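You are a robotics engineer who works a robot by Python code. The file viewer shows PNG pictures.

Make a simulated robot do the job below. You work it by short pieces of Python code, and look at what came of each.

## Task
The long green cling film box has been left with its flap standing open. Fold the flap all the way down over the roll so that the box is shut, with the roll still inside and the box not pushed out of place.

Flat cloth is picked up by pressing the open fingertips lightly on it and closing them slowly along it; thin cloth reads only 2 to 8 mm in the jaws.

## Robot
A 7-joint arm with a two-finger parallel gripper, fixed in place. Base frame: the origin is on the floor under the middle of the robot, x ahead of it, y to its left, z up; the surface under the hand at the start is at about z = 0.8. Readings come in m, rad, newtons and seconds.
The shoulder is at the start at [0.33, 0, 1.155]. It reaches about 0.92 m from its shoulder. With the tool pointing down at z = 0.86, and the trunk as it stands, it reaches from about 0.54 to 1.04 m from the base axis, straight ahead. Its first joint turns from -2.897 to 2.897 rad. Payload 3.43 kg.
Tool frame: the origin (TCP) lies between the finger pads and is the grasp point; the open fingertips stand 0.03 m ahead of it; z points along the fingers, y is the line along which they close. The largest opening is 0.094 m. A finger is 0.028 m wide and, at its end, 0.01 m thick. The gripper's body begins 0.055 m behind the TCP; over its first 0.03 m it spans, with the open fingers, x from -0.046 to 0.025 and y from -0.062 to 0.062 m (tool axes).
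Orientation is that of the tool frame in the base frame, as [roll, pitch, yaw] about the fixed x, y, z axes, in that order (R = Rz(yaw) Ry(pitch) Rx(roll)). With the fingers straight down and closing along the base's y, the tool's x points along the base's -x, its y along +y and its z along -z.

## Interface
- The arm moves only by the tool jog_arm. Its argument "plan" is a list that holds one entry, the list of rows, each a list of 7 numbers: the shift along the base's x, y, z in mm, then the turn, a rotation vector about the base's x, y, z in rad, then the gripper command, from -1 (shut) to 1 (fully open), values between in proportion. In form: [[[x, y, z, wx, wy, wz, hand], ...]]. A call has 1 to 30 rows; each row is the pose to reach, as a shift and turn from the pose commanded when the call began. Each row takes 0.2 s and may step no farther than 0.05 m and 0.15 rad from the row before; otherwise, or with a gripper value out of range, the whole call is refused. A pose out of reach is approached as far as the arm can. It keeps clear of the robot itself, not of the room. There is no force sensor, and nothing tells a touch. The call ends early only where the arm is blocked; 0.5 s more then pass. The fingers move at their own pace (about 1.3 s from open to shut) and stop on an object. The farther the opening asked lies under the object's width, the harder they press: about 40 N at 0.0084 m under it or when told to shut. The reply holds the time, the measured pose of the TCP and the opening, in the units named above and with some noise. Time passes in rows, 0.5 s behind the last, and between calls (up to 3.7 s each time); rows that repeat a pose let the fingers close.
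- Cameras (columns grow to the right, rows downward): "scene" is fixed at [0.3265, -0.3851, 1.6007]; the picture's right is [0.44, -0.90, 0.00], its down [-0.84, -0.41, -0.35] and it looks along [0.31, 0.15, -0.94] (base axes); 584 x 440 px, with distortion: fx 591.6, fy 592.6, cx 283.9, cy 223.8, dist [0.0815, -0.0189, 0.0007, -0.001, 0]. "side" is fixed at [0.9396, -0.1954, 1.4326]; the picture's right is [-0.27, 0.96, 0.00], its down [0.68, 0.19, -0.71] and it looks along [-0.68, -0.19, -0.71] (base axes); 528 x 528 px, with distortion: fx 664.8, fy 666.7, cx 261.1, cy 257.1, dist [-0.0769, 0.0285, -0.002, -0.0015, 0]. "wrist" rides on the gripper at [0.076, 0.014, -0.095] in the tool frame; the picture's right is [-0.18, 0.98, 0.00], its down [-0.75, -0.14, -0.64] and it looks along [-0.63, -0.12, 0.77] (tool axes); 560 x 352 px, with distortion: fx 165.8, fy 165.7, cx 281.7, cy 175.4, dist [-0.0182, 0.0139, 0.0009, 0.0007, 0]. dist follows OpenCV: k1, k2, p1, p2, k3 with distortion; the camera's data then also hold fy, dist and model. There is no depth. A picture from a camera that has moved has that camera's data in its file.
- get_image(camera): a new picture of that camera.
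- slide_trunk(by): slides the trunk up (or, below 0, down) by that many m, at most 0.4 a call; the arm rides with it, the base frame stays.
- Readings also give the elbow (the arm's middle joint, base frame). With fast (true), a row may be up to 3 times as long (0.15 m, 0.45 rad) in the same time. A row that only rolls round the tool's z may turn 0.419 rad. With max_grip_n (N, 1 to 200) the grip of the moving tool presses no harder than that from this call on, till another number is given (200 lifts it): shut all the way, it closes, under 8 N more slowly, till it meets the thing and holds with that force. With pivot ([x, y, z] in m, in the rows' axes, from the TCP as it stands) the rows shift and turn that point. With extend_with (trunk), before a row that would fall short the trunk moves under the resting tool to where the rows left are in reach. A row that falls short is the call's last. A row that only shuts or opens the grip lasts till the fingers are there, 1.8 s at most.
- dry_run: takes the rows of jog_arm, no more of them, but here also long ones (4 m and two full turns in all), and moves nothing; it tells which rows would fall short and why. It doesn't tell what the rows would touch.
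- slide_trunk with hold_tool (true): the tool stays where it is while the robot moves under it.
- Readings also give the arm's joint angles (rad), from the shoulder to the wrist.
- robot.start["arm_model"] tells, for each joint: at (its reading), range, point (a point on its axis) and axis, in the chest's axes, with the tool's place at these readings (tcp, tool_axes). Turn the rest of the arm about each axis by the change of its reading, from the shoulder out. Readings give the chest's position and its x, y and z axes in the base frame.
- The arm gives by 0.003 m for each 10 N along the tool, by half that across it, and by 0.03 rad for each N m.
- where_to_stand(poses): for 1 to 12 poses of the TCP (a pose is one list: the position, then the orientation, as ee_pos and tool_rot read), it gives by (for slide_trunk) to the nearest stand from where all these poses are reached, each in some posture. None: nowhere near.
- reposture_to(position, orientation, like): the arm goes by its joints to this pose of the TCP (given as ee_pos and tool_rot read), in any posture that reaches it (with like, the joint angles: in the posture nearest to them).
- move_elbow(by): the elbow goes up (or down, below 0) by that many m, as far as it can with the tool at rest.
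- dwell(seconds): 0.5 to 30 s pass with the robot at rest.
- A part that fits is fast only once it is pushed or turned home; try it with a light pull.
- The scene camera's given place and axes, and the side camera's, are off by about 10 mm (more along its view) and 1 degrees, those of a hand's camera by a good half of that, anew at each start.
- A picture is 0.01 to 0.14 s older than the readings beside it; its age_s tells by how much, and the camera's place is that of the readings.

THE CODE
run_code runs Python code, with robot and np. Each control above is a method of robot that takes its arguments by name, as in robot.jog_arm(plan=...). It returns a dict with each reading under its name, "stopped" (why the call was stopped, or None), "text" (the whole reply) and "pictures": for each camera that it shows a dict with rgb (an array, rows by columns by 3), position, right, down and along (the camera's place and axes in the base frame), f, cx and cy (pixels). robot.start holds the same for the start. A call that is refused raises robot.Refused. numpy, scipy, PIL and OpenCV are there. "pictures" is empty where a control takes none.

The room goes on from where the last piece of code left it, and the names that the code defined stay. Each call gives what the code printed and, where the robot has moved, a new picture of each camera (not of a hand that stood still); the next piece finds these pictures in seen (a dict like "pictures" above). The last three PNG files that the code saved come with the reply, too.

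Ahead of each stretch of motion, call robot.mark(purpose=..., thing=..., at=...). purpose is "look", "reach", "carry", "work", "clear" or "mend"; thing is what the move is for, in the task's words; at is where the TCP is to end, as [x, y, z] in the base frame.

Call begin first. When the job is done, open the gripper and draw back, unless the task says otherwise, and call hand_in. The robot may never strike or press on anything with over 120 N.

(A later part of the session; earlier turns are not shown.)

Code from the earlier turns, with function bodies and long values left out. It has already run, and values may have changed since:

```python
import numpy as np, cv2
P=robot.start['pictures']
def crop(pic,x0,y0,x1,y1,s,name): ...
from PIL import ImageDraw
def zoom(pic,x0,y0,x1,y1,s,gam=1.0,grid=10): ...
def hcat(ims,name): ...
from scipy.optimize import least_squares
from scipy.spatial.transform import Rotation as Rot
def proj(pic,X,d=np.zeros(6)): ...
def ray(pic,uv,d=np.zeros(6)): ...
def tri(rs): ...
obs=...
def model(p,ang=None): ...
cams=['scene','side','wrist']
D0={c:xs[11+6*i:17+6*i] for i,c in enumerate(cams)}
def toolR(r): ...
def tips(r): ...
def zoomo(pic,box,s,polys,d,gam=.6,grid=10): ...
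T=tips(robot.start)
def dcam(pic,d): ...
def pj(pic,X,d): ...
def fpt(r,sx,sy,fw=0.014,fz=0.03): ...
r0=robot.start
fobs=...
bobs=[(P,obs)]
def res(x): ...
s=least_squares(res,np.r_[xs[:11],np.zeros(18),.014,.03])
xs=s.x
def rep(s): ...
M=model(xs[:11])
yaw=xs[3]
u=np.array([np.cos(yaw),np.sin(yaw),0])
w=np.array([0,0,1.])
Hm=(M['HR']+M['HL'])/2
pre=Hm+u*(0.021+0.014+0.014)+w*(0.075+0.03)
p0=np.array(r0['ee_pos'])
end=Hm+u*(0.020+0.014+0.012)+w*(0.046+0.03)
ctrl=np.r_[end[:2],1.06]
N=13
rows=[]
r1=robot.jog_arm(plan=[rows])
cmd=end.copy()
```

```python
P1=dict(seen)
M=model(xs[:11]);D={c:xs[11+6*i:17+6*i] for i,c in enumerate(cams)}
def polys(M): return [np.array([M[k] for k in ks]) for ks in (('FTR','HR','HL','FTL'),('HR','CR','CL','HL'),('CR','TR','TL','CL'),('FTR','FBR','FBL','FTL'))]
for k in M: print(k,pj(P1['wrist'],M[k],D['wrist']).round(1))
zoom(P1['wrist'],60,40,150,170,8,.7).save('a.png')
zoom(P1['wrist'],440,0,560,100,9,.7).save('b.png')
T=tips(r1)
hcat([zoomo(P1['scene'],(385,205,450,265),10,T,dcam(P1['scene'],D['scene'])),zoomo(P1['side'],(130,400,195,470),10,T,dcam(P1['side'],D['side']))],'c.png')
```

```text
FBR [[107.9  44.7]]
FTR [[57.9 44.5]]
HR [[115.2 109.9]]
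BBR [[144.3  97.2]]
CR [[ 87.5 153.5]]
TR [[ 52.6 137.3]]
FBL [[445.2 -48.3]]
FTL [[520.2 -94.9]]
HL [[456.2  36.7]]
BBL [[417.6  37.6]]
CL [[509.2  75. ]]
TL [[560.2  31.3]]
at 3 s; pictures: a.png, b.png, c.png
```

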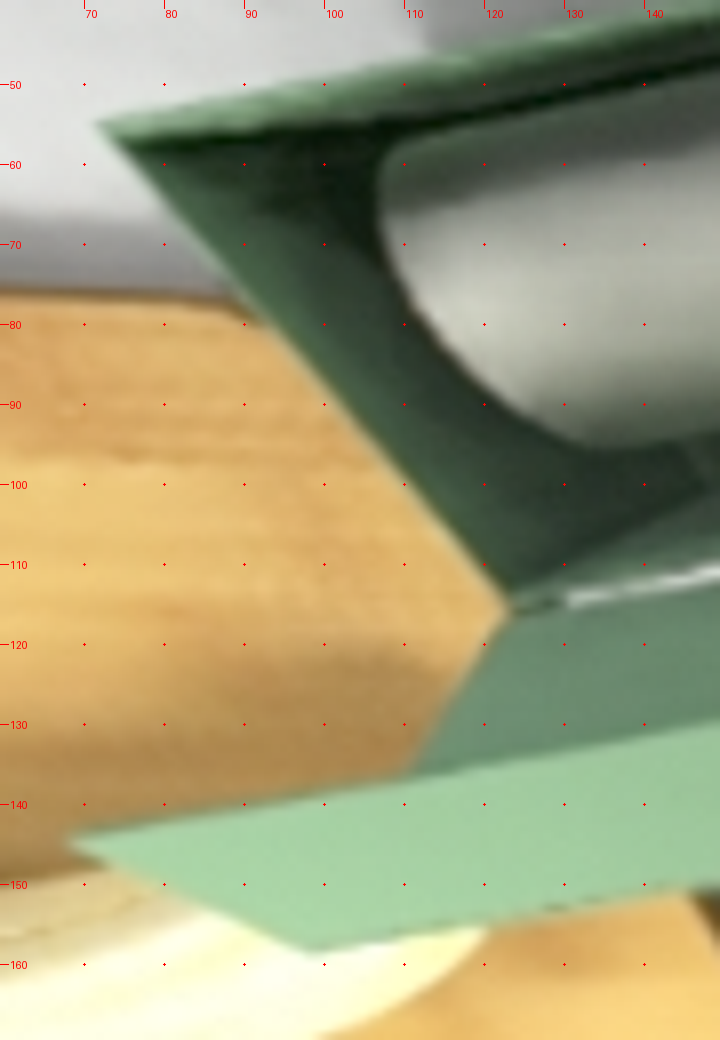

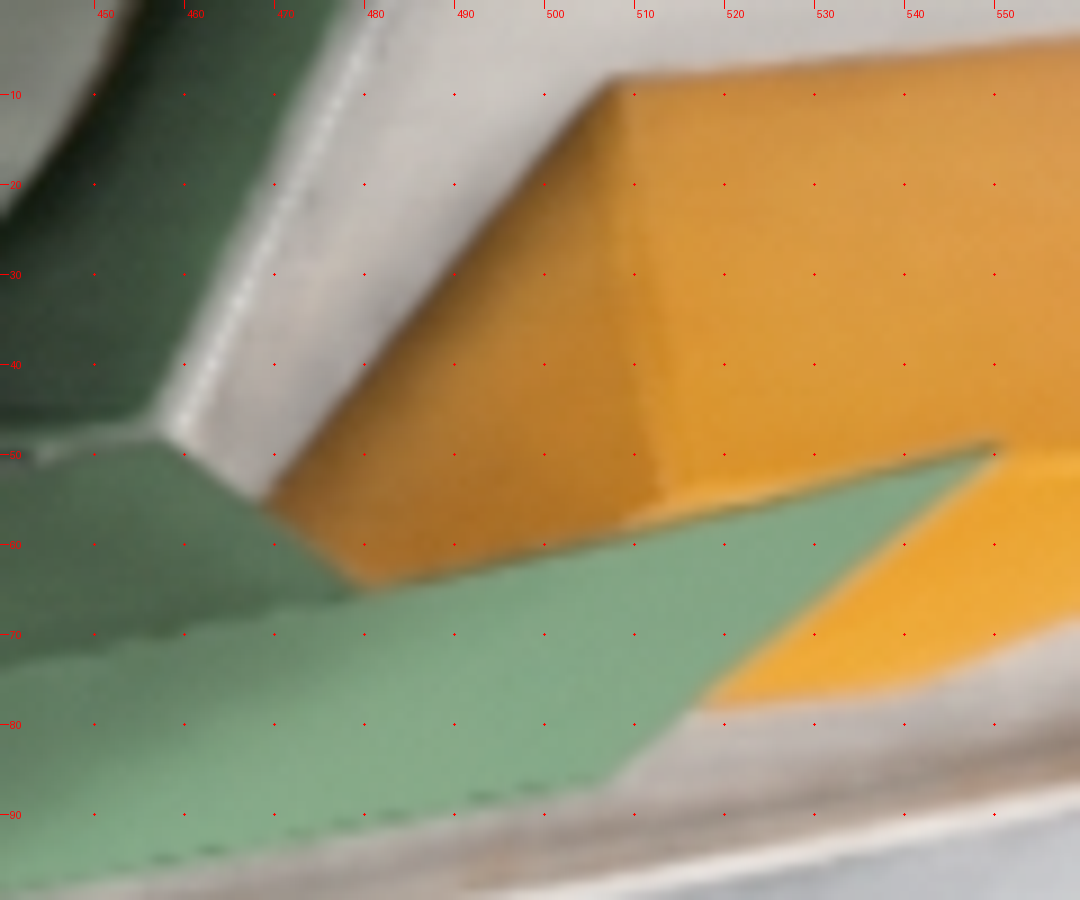

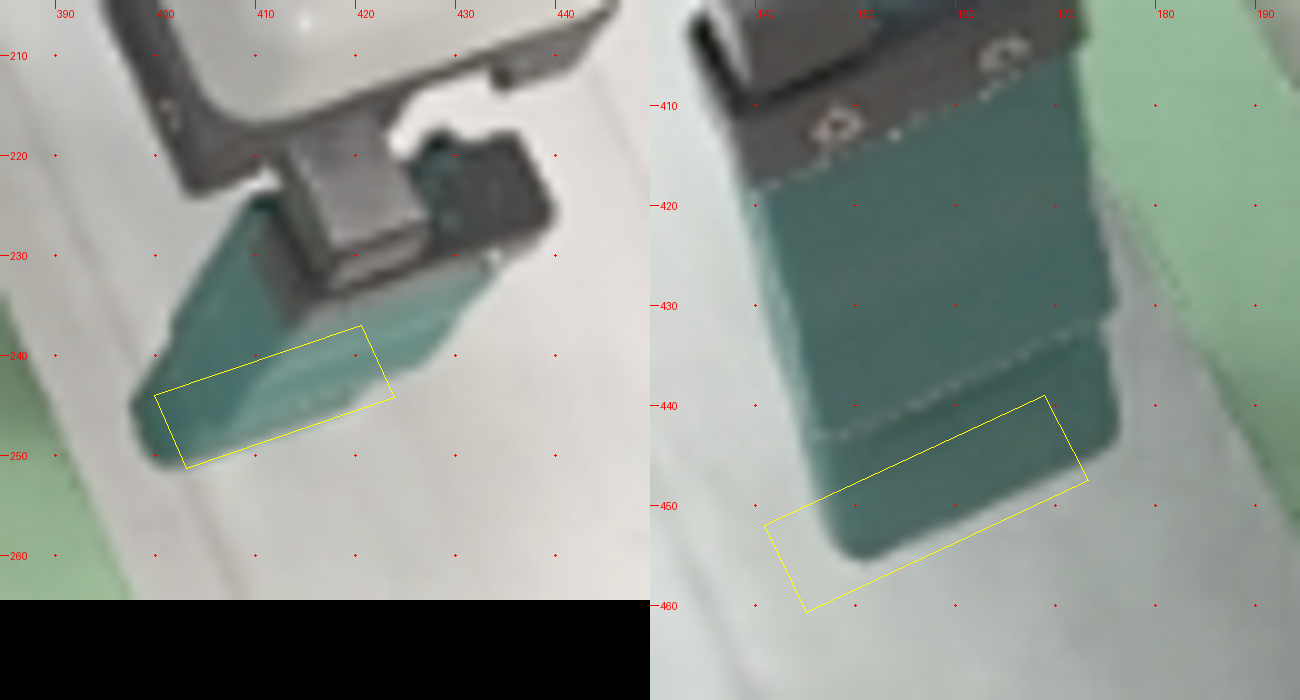

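```python
obs1={'FTR':dict(wrist=(70.5,54.7)),'HR':dict(wrist=(123.3,115.3)),'CR':dict(wrist=(98.5,158.8)),'TR':dict(wrist=(67,144.7)),
'HL':dict(wrist=(456.7,46.7)),'CL':dict(wrist=(506.5,86.7)),'TL':dict(wrist=(552,48))}
bobs=[(P,obs),(P1,obs1)]
fobs2=fobs+[(r1,P1,1,-1,dict(scene=(397.3,244.7)))]
def fpo(r,sx,sy,fw,fz,t): return toolR(r)@np.array([sx*fw,sy*(r['gripper_width']/2+t),fz])+r['ee_pos']
fout=[(r1,P1,1,-1,dict(scene=(400,251.7))),(r1,P1,1,1,dict(side=(177,444))),(r1,P1,-1,1,dict(side=(149.3,456.7)))]
def res(x,verbose=False):
    M=model(x[:11]);D={c:x[11+6*i:17+6*i] for i,c in enumerate(cams)};r=[]
    for PP,ob in bobs:
      for k,o in ob.items():
        for c,uv in o.items():
            e=pj(PP[c],M[k],D[c])[0]-uv;r+=list(e/0.7)
            if verbose:print(k,c,e.round(1))
    for rr,PP,sx,sy,o in fobs2:
        for c,uv in o.items():
            e=pj(PP[c],fpt(rr,sx,sy,x[29],x[30]),D[c])[0]-uv;r+=list(e/0.8)
            if verbose:print('f',sx,sy,c,e.round(1))
    for rr,PP,sx,sy,o in fout:
        for c,uv in o.items():
            e=pj(PP[c],fpo(rr,sx,sy,x[29],x[30],.009),D[c])[0]-uv;r+=list(e/1.)
            if verbose:print('fo',sx,sy,c,e.round(1))
    for c in cams:
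        s=0.55 if c=='wrist' else 1
        r+=list(D[c][:3]/(np.array([.006,.006,.012])*s))+list(D[c][3:]/(0.011*s))
    r+=[(x[29]-.0135)/.001,(x[30]-.03)/.001]
    return np.array(r)
s=least_squares(res,xs);rep(s);res(s.x,True);
print(P1['wrist']['position'],toolR(r1).T@(P1['wrist']['position']-r1['ee_pos']))
```

```text
31.148188897131053 [ 0.5919 -0.3576  0.7993 -0.7803  0.31    0.0496  0.0459  0.0542  0.0196
  1.927   1.5797]
[[-0.0021  0.0021 -0.003   0.0106 -0.022   0.006 ]
 [ 0.0063 -0.0097 -0.0199  0.0022  0.0144  0.0021]
 [ 0.0048 -0.0028  0.0001  0.0158 -0.0077  0.0025]] [0.0137 0.0301]
[0.0004 0.0004 0.0022 0.0022 0.0008 0.0004 0.0018 0.0005 0.0003 0.0069
 0.0221] top sd 0.0012454533391107357
{'FBR': array([ 0.4652, -0.4503,  0.7993]), 'FTR': array([ 0.4652, -0.4503,  0.8452]), 'HR': array([ 0.5004, -0.4852,  0.8452]), 'BBR': array([ 0.5004, -0.4852,  0.7993]), 'CR': array([ 0.5139, -0.4985,  0.896 ]), 'TR': array([ 0.5008, -0.4855,  0.9027]), 'FBL': array([ 0.6833, -0.23  ,  0.7993]), 'FTL': array([ 0.6833, -0.23  ,  0.8452]), 'HL': array([ 0.7185, -0.2649,  0.8452]), 'BBL': array([ 0.7185, -0.2649,  0.7993]), 'CL': array([ 0.732 , -0.2782,  0.896 ]), 'TL': array([ 0.7188, -0.2652,  0.9027])}
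FTR scene [0.8 0.3]
FTR side [-0.5 -0.1]
FTR wrist [ 0.1 -0.4]
FTL scene [0.1 0.3]
FTL side [ 0.4 -0. ]
FTL wrist [0.2 0.2]
FBR scene [-0.3 -0.1]
FBR wrist [ 0.3 -0. ]
FBL scene [-0.1 -0.3]
FBL wrist [0.3 0. ]
HR scene [ 0.1 -0. ]
HR wrist [-0. -0.]
HL scene [ 0.1 -0.7]
HL wrist [0.1 0.4]
CR scene [ 0.4 -0.3]
CR side [-0.2  0.4]
CR wrist [0.5 0.7]
CL scene [0.4 0.4]
CL side [-0.1  0.1]
CL wrist [0.3 0.1]
TR scene [ 0.2 -0.6]
TR side [-0.2  0.5]
TR wrist [0.5 0.5]
TL scene [0.1 0.1]
TL side [-0.4  0.3]
TL wrist [-0.1 -0. ]
FTR wrist [ 0. -0.]
HR wrist [-0.4  0.1]
CR wrist [-0.8 -0.1]
TR wrist [-0.2 -0.7]
HL wrist [-0.7 -0.4]
CL wrist [-0.3 -0.3]
TL wrist [0.2 0. ]
f 1 -1 scene [-0.8 -0.1]
f 1 -1 side [0.5 0.9]
f 1 -1 wrist [ 1.2 -0.2]
f -1 -1 side [ 0.8 -0.3]
f -1 -1 wrist [1.8 0.1]
f 1 1 scene [0.1 0. ]
f 1 1 wrist [-0.6  0.8]
f -1 1 side [-0.4 -0.9]
f -1 1 wrist [-0.4  0.7]
f 1 -1 scene [-0.9  1. ]
fo 1 -1 scene [-0.8  0.5]
fo 1 1 side [-0.1 -1. ]
fo -1 1 side [ 0.6 -0.9]
[ 0.5936 -0.3437  1.0174] [ 0.07482491  0.01252193 -0.09433072]
at 3 s; pictures: none, as the robot has not moved
```

```python
xs=s.x.copy();M=model(xs[:11]);D={c:xs[11+6*i:17+6*i] for i,c in enumerate(cams)}
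yaw1=xs[3];u=np.array([np.cos(yaw1),np.sin(yaw1),0]);v=np.array([-u[1],u[0],0])
Hm=(M['HR']+M['HL'])/2
vo=(cmd-Hm)@v;print(Hm,vo,(cmd-Hm)@u)
def tcp(eu,ez): return Hm+u*(eu+0.0137)+w*(ez+0.03)+v*vo
def arc(deg):
    a=np.radians(deg);r=0.042+0.004*deg/90
    return tcp(-r*np.cos(a)+0.001*np.sin(a),r*np.sin(a)+0.001*np.cos(a))
pts=[tcp(0.024,0.046),tcp(0.019,0.046),tcp(0.013,0.046),tcp(0.007,0.046)]+[arc(d) for d in (90,82,75,70)]
rows=[list((q-cmd)*1000)+[0,0,0,1] for q in pts];print(np.round(rows,1))
robot.mark(purpose='work',thing='flap of the cling film box',at=[float(a) for a in arc(0)])
r2=robot.jog_arm(plan=[rows]);print(r2['text']);cmd=pts[-1].copy();print(cmd)
```

```text
[ 0.6094854  -0.37501251  0.8452038 ] -0.00124438065490347 0.04035358356806683
[[ -1.9   1.9  -0.8   0.    0.    0.    1. ]
 [ -5.4   5.4  -0.8   0.    0.    0.    1. ]
 [ -9.7   9.6  -0.8   0.    0.    0.    1. ]
 [-14.   13.8  -0.8   0.    0.    0.    1. ]
 [-18.2  18.   -0.8   0.    0.    0.    1. ]
 [-22.8  22.5  -1.4   0.    0.    0.    1. ]
 [-26.6  26.3  -2.7   0.    0.    0.    1. ]
 [-29.2  28.9  -4.1   0.    0.    0.    1. ]]
clock: 5.1
ee_pos: [0.6068, -0.378, 0.9168]
tool_rot: [3.14, -0.002, 2.359]
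gripper_width: 0.0938
joint angles: [0.063, 1.557, 1.585, 1.707, -1.553, -1.564, -0.99]
elbow: [0.7005, -0.0626, 1.1268]
joints allow a turn about the tool's z of: [3.84, -1.92]
trunk travel left (down, up): [-0.328, 0.282]
chest position: [0.3294, 0.0005, 1.1325]
chest axes: [[1.0, 0.0, -0.0002], [0.0, 1.0, 0.0], [0.0002, 0.0, 1.0]]
[ 0.60804908 -0.37534164  0.9179364 ]
at 5 s; pictures: scene, wrist, side
```

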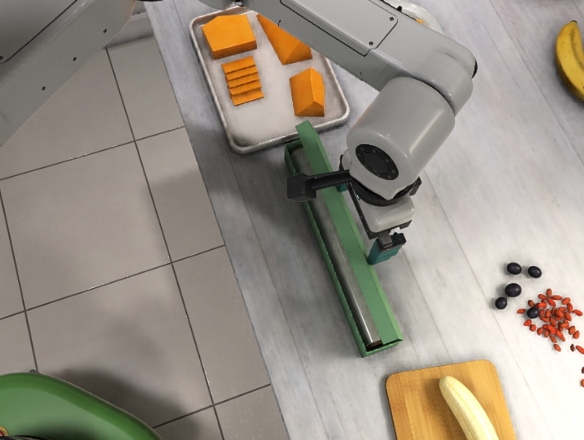

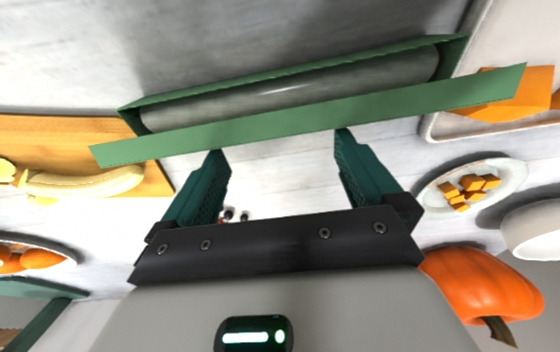

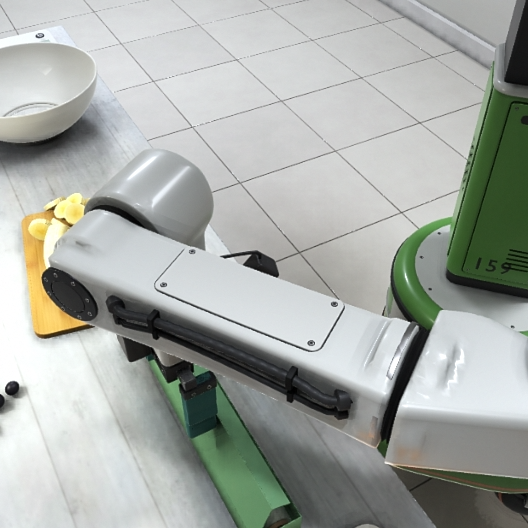

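```python
P2=dict(seen)
M=model(xs[:11],np.radians(70))
zoomo(P2['wrist'],(70,20,550,190),3,polys(M),dcam(P2['wrist'],D['wrist']),.7,20).save('a.png')
hcat([zoomo(P2['scene'],(275,110,345,180),9,polys(M),dcam(P2['scene'],D['scene']),.7),zoomo(P2['scene'],(345,300,420,370),9,polys(M),dcam(P2['scene'],D['scene']),.7)],'b.png')
g=robot.get_image(camera='wrist');print(g['text']);print(g['pictures']['wrist']['position'],P2['wrist']['position'])
```

```text
taken
[ 0.5616 -0.3142  1.0117] [ 0.5616 -0.3142  1.0117]
at 5 s; pictures: a.png, b.png
```

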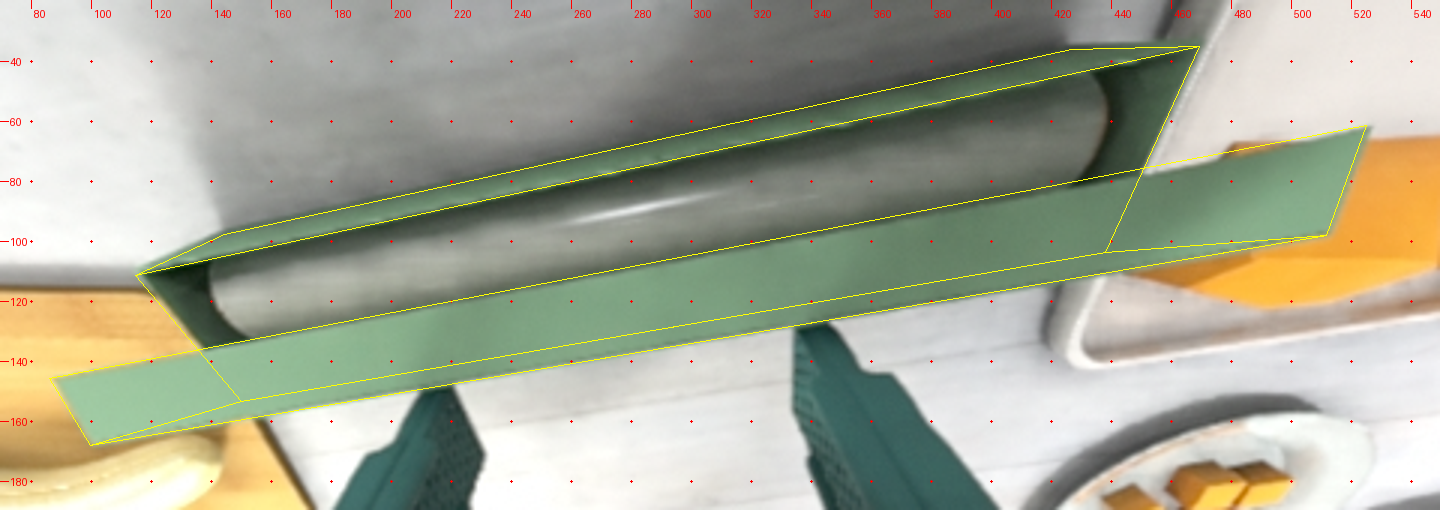

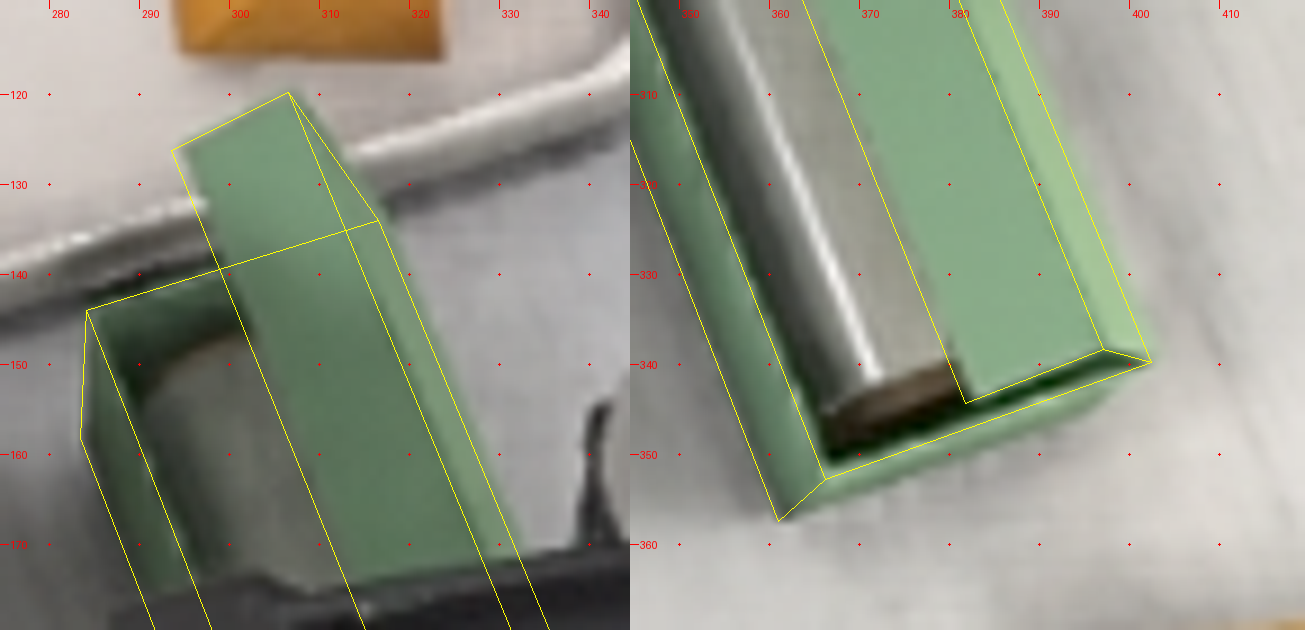

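```python
pts=[arc(d) for d in (65,57,48,39,30,22,15,9,4,1,0)]
rows=[list((q-cmd)*1000)+[0,0,0,1] for q in pts]
robot.mark(purpose='work',thing='flap of the cling film box',at=[float(a) for a in arc(0)])
r3=robot.jog_arm(plan=[rows]);print(r3['text']);cmd=pts[-1].copy();print(cmd)
P3=r3['pictures'] if r3['pictures'] else {c:robot.get_image(camera=c)['pictures'][c] for c in cams}
M=model(xs[:11],0.0)
zoomo(P3['wrist'],(70,60,500,230),3,polys(M),dcam(P3['wrist'],D['wrist']),.7,20).save('a.png')
hcat([zoomo(P3['scene'],(270,110,340,180),9,polys(M),dcam(P3['scene'],D['scene']),.7),zoomo(P3['scene'],(345,300,420,370),9,polys(M),dcam(P3['scene'],D['scene']),.7)],'b.png')
```

```text
clock: 7.5
ee_pos: [0.5883, -0.357, 0.8775]
tool_rot: [-3.141, 0.0, 2.361]
gripper_width: 0.0937
joint angles: [0.028, 1.492, 1.644, 1.799, -1.477, -1.517, -1.052]
elbow: [0.699, -0.0438, 1.1032]
joints allow a turn about the tool's z of: [4.014, -1.92]
trunk travel left (down, up): [-0.328, 0.282]
chest position: [0.3298, -0.0005, 1.1354]
chest axes: [[1.0, 0.0001, -0.0002], [-0.0001, 1.0, 0.0], [0.0002, 0.0, 1.0]]
[ 0.58849771 -0.35598738  0.8762038 ]
at 8 s; pictures: scene, wrist, side, a.png, b.png
```

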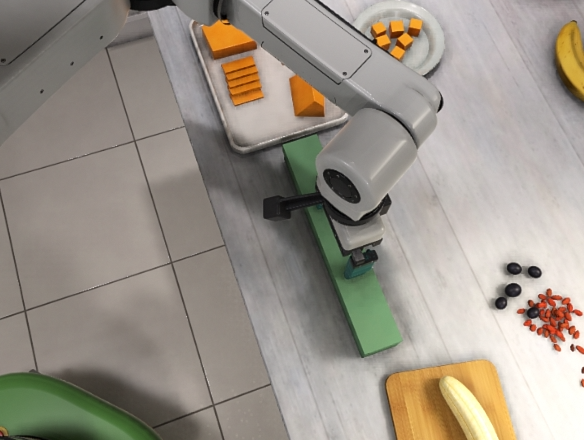

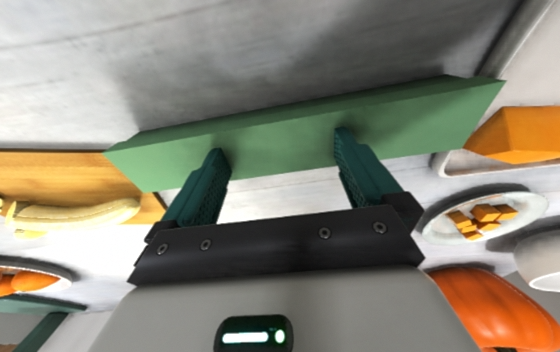

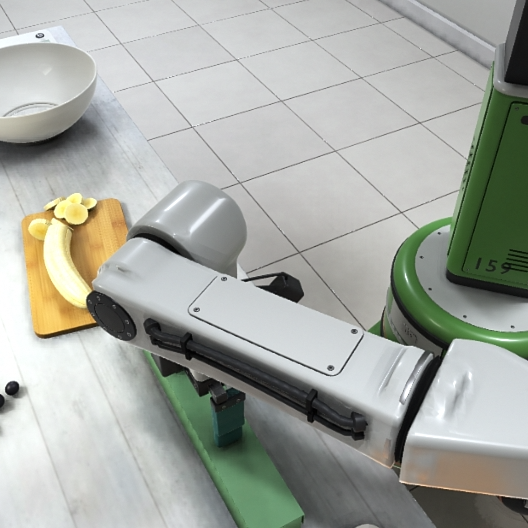

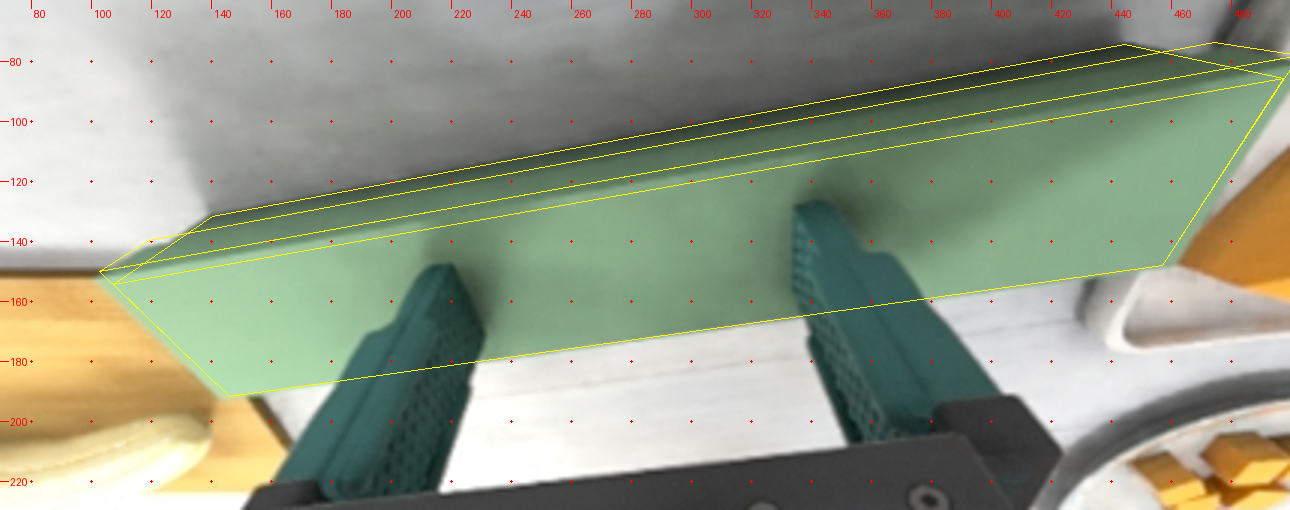

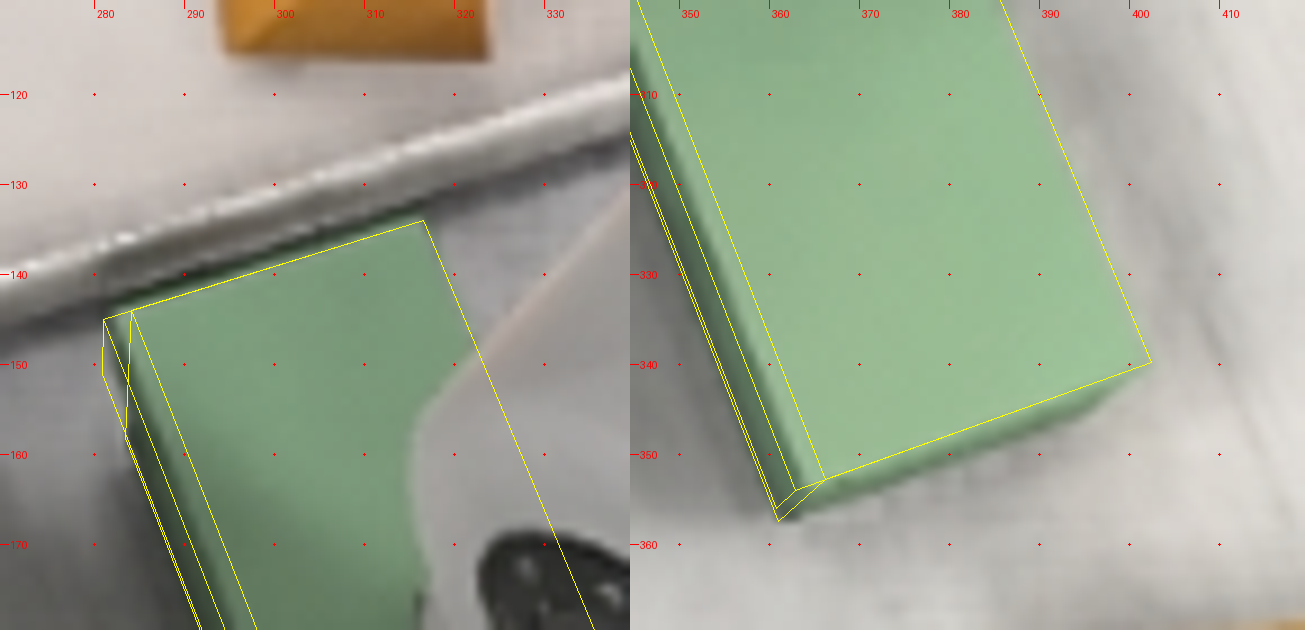

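```python
hcat([zoom(P3['side'],250,475,320,528,11,.7),zoomo(P3['side'],(250,475,320,528),11,polys(M),dcam(P3['side'],D['side']),.7)],'a.png')
hcat([zoom(P3['scene'],345,320,415,370,11,.7),zoom(P3['scene'],270,120,330,180,11,.7)],'b.png')
hcat([zoom(P3['wrist'],90,115,170,200,9,.7),zoom(P3['wrist'],425,55,515,160,8,.7)],'c.png')
for a in (0,2,4,6):
    Ma=model(xs[:11],np.radians(a));print(a,[pj(P3[c],Ma[k],D[c]).round(1) for c,k in (('side','CL'),('side','TL'),('wrist','CR'),('wrist','CL'),('scene','CR'),('scene','CL'))])
```

```text
0 [array([[305.4, 513.7]]), array([[304.4, 522.3]]), array([[102.6, 150.1]]), array([[502.8,  77.9]]), array([[362.9, 354. ]]), array([[281., 145.]])]
2 [array([[305.4, 512.8]]), array([[305. , 521.2]]), array([[100.8, 151.3]]), array([[506. ,  78.4]]), array([[363.1, 353.8]]), array([[281.1, 144.3]])]
4 [array([[305.4, 512. ]]), array([[305.6, 520.1]]), array([[ 99.1, 152.6]]), array([[509.2,  79.1]]), array([[363.4, 353.6]]), array([[281.2, 143.7]])]
6 [array([[305.3, 511.3]]), array([[306.2, 519. ]]), array([[ 97.4, 153.9]]), array([[512.4,  79.9]]), array([[363.8, 353.4]]), array([[281.3, 143. ]])]
at 8 s; pictures: a.png, b.png, c.png
```

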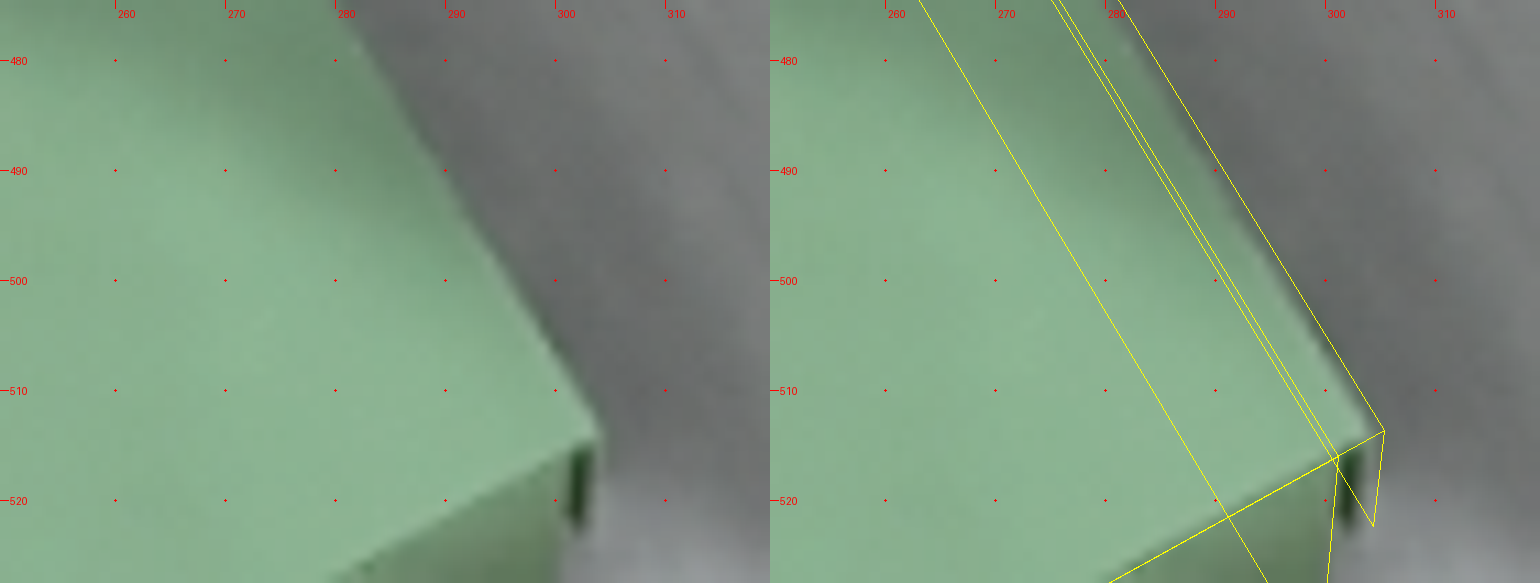

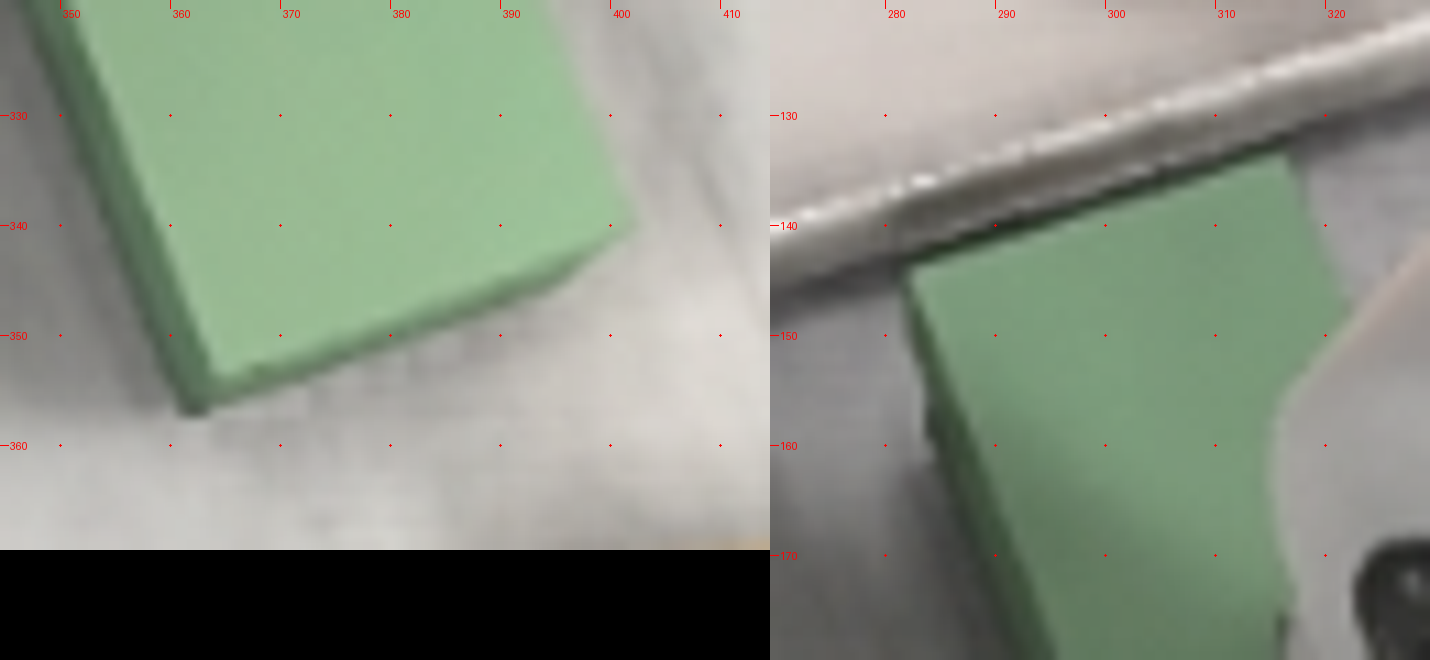

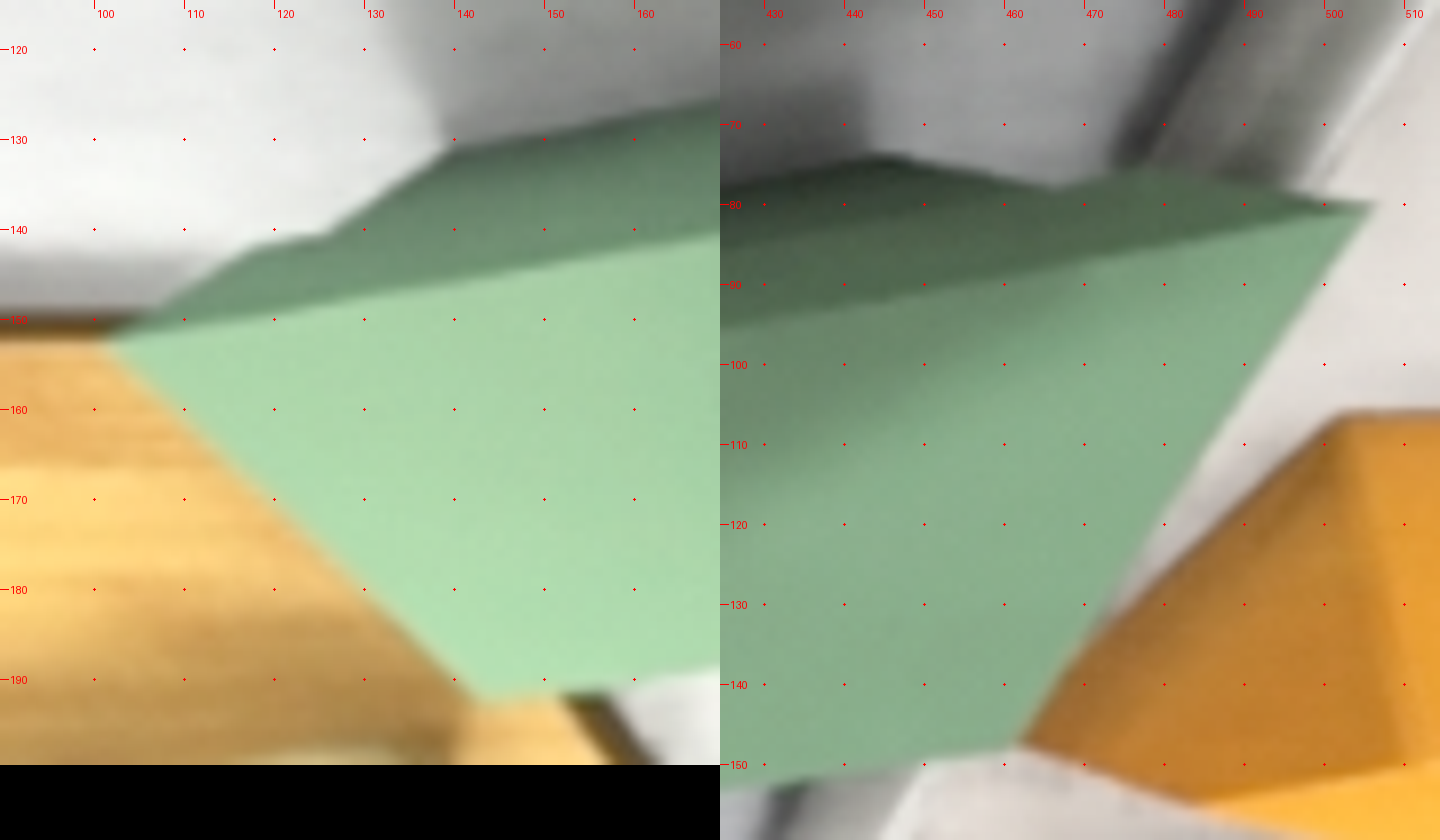

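```python
robot.mark(purpose='work',thing='flap of the cling film box',at=[float(a) for a in cmd-w*.0015])
r4=robot.jog_arm(plan=[[[0,0,-1.5,0,0,0,1]]]);print(r4['ee_pos']);cmd=cmd-w*.0015
end=cmd+np.array([-0.04,0.04,0.16]);ctrl=cmd+w*0.10
N=8;rows=[]
for i in range(1,N+1):
    t=i/N;t=t*t*(3-2*t)
    q=(1-t)**2*cmd+2*t*(1-t)*ctrl+t*t*end
    rows.append(list((q-cmd)*1000)+[0,0,0,1])
robot.mark(purpose='clear',thing='cling film box',at=[float(a) for a in end])
r5=robot.jog_arm(plan=[rows]);print(r5['text']);cmd=end.copy()
P5={c:robot.get_image(camera=c)['pictures'][c] for c in cams}
hcat([zoom(P5['side'],250,475,320,528,11,.7),zoom(P5['scene'],345,320,415,370,11,.7)],'a.png')
zoomo(P5['wrist'],(170,100,400,230),6,polys(M),dcam(P5['wrist'],D['wrist']),.7,20).save('b.png')
```

```text
[0.5881, -0.3569, 0.8774]
clock: 9.8
ee_pos: [0.5479, -0.3178, 1.0343]
tool_rot: [3.138, 0.001, 2.36]
gripper_width: 0.0938
joint angles: [-0.028, 1.728, 1.382, 1.963, -1.787, -1.686, -1.182]
elbow: [0.6956, -0.0252, 1.1986]
joints allow a turn about the tool's z of: [4.189, -1.92]
trunk travel left (down, up): [-0.328, 0.282]
chest position: [0.3314, -0.0004, 1.131]
chest axes: [[1.0, 0.0, -0.0001], [0.0, 1.0, 0.0], [0.0001, 0.0, 1.0]]
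at 10 s; pictures: scene, wrist, side, a.png, b.png
```

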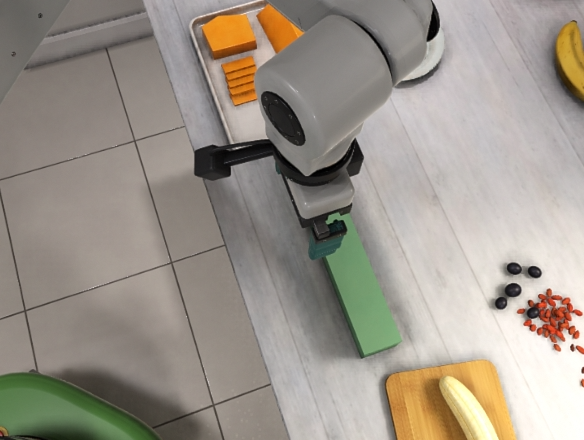

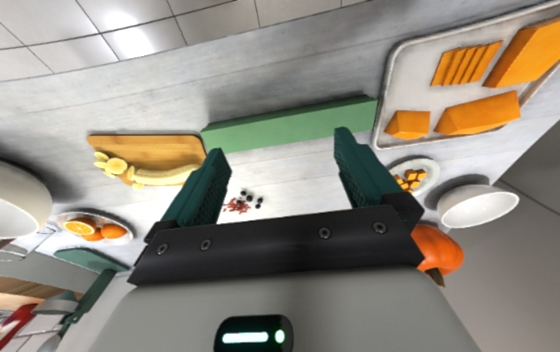

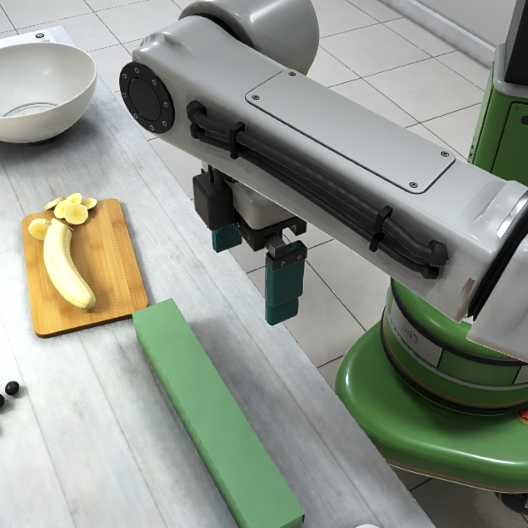

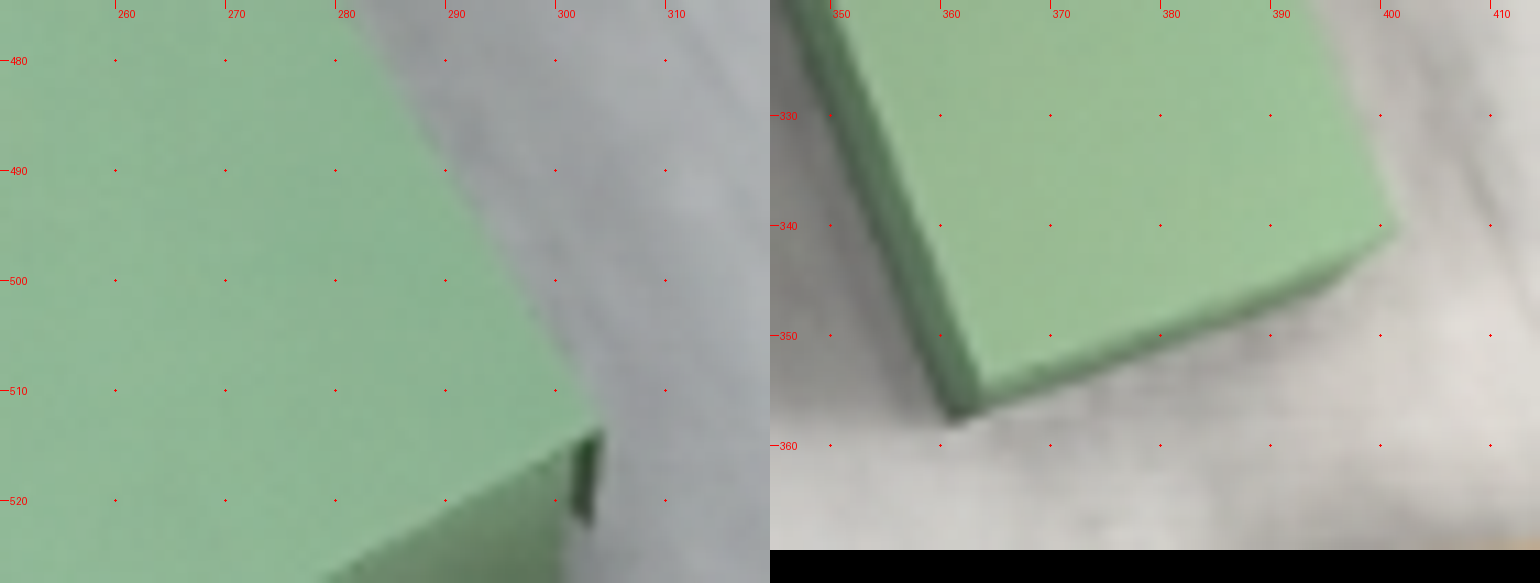

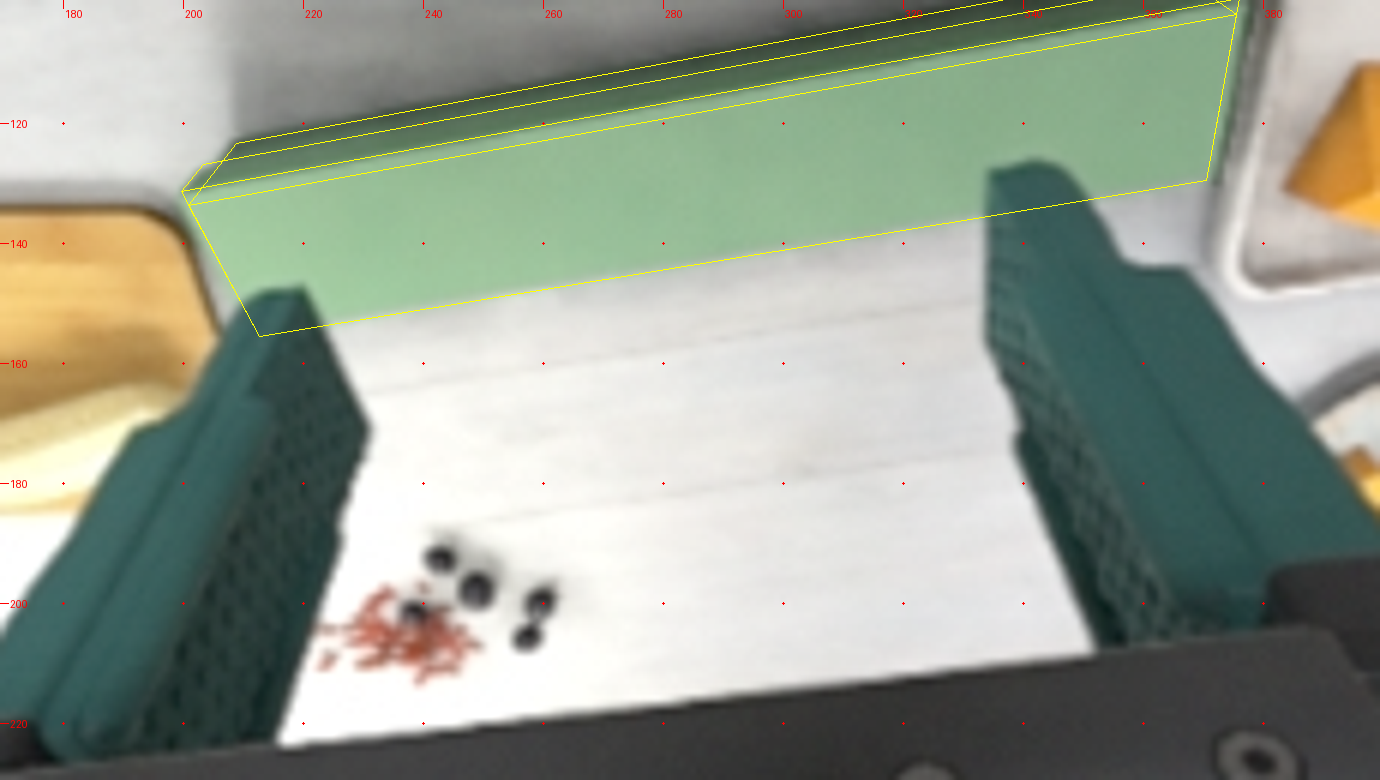

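Request:
hand_in()

```text
Handed in.
```

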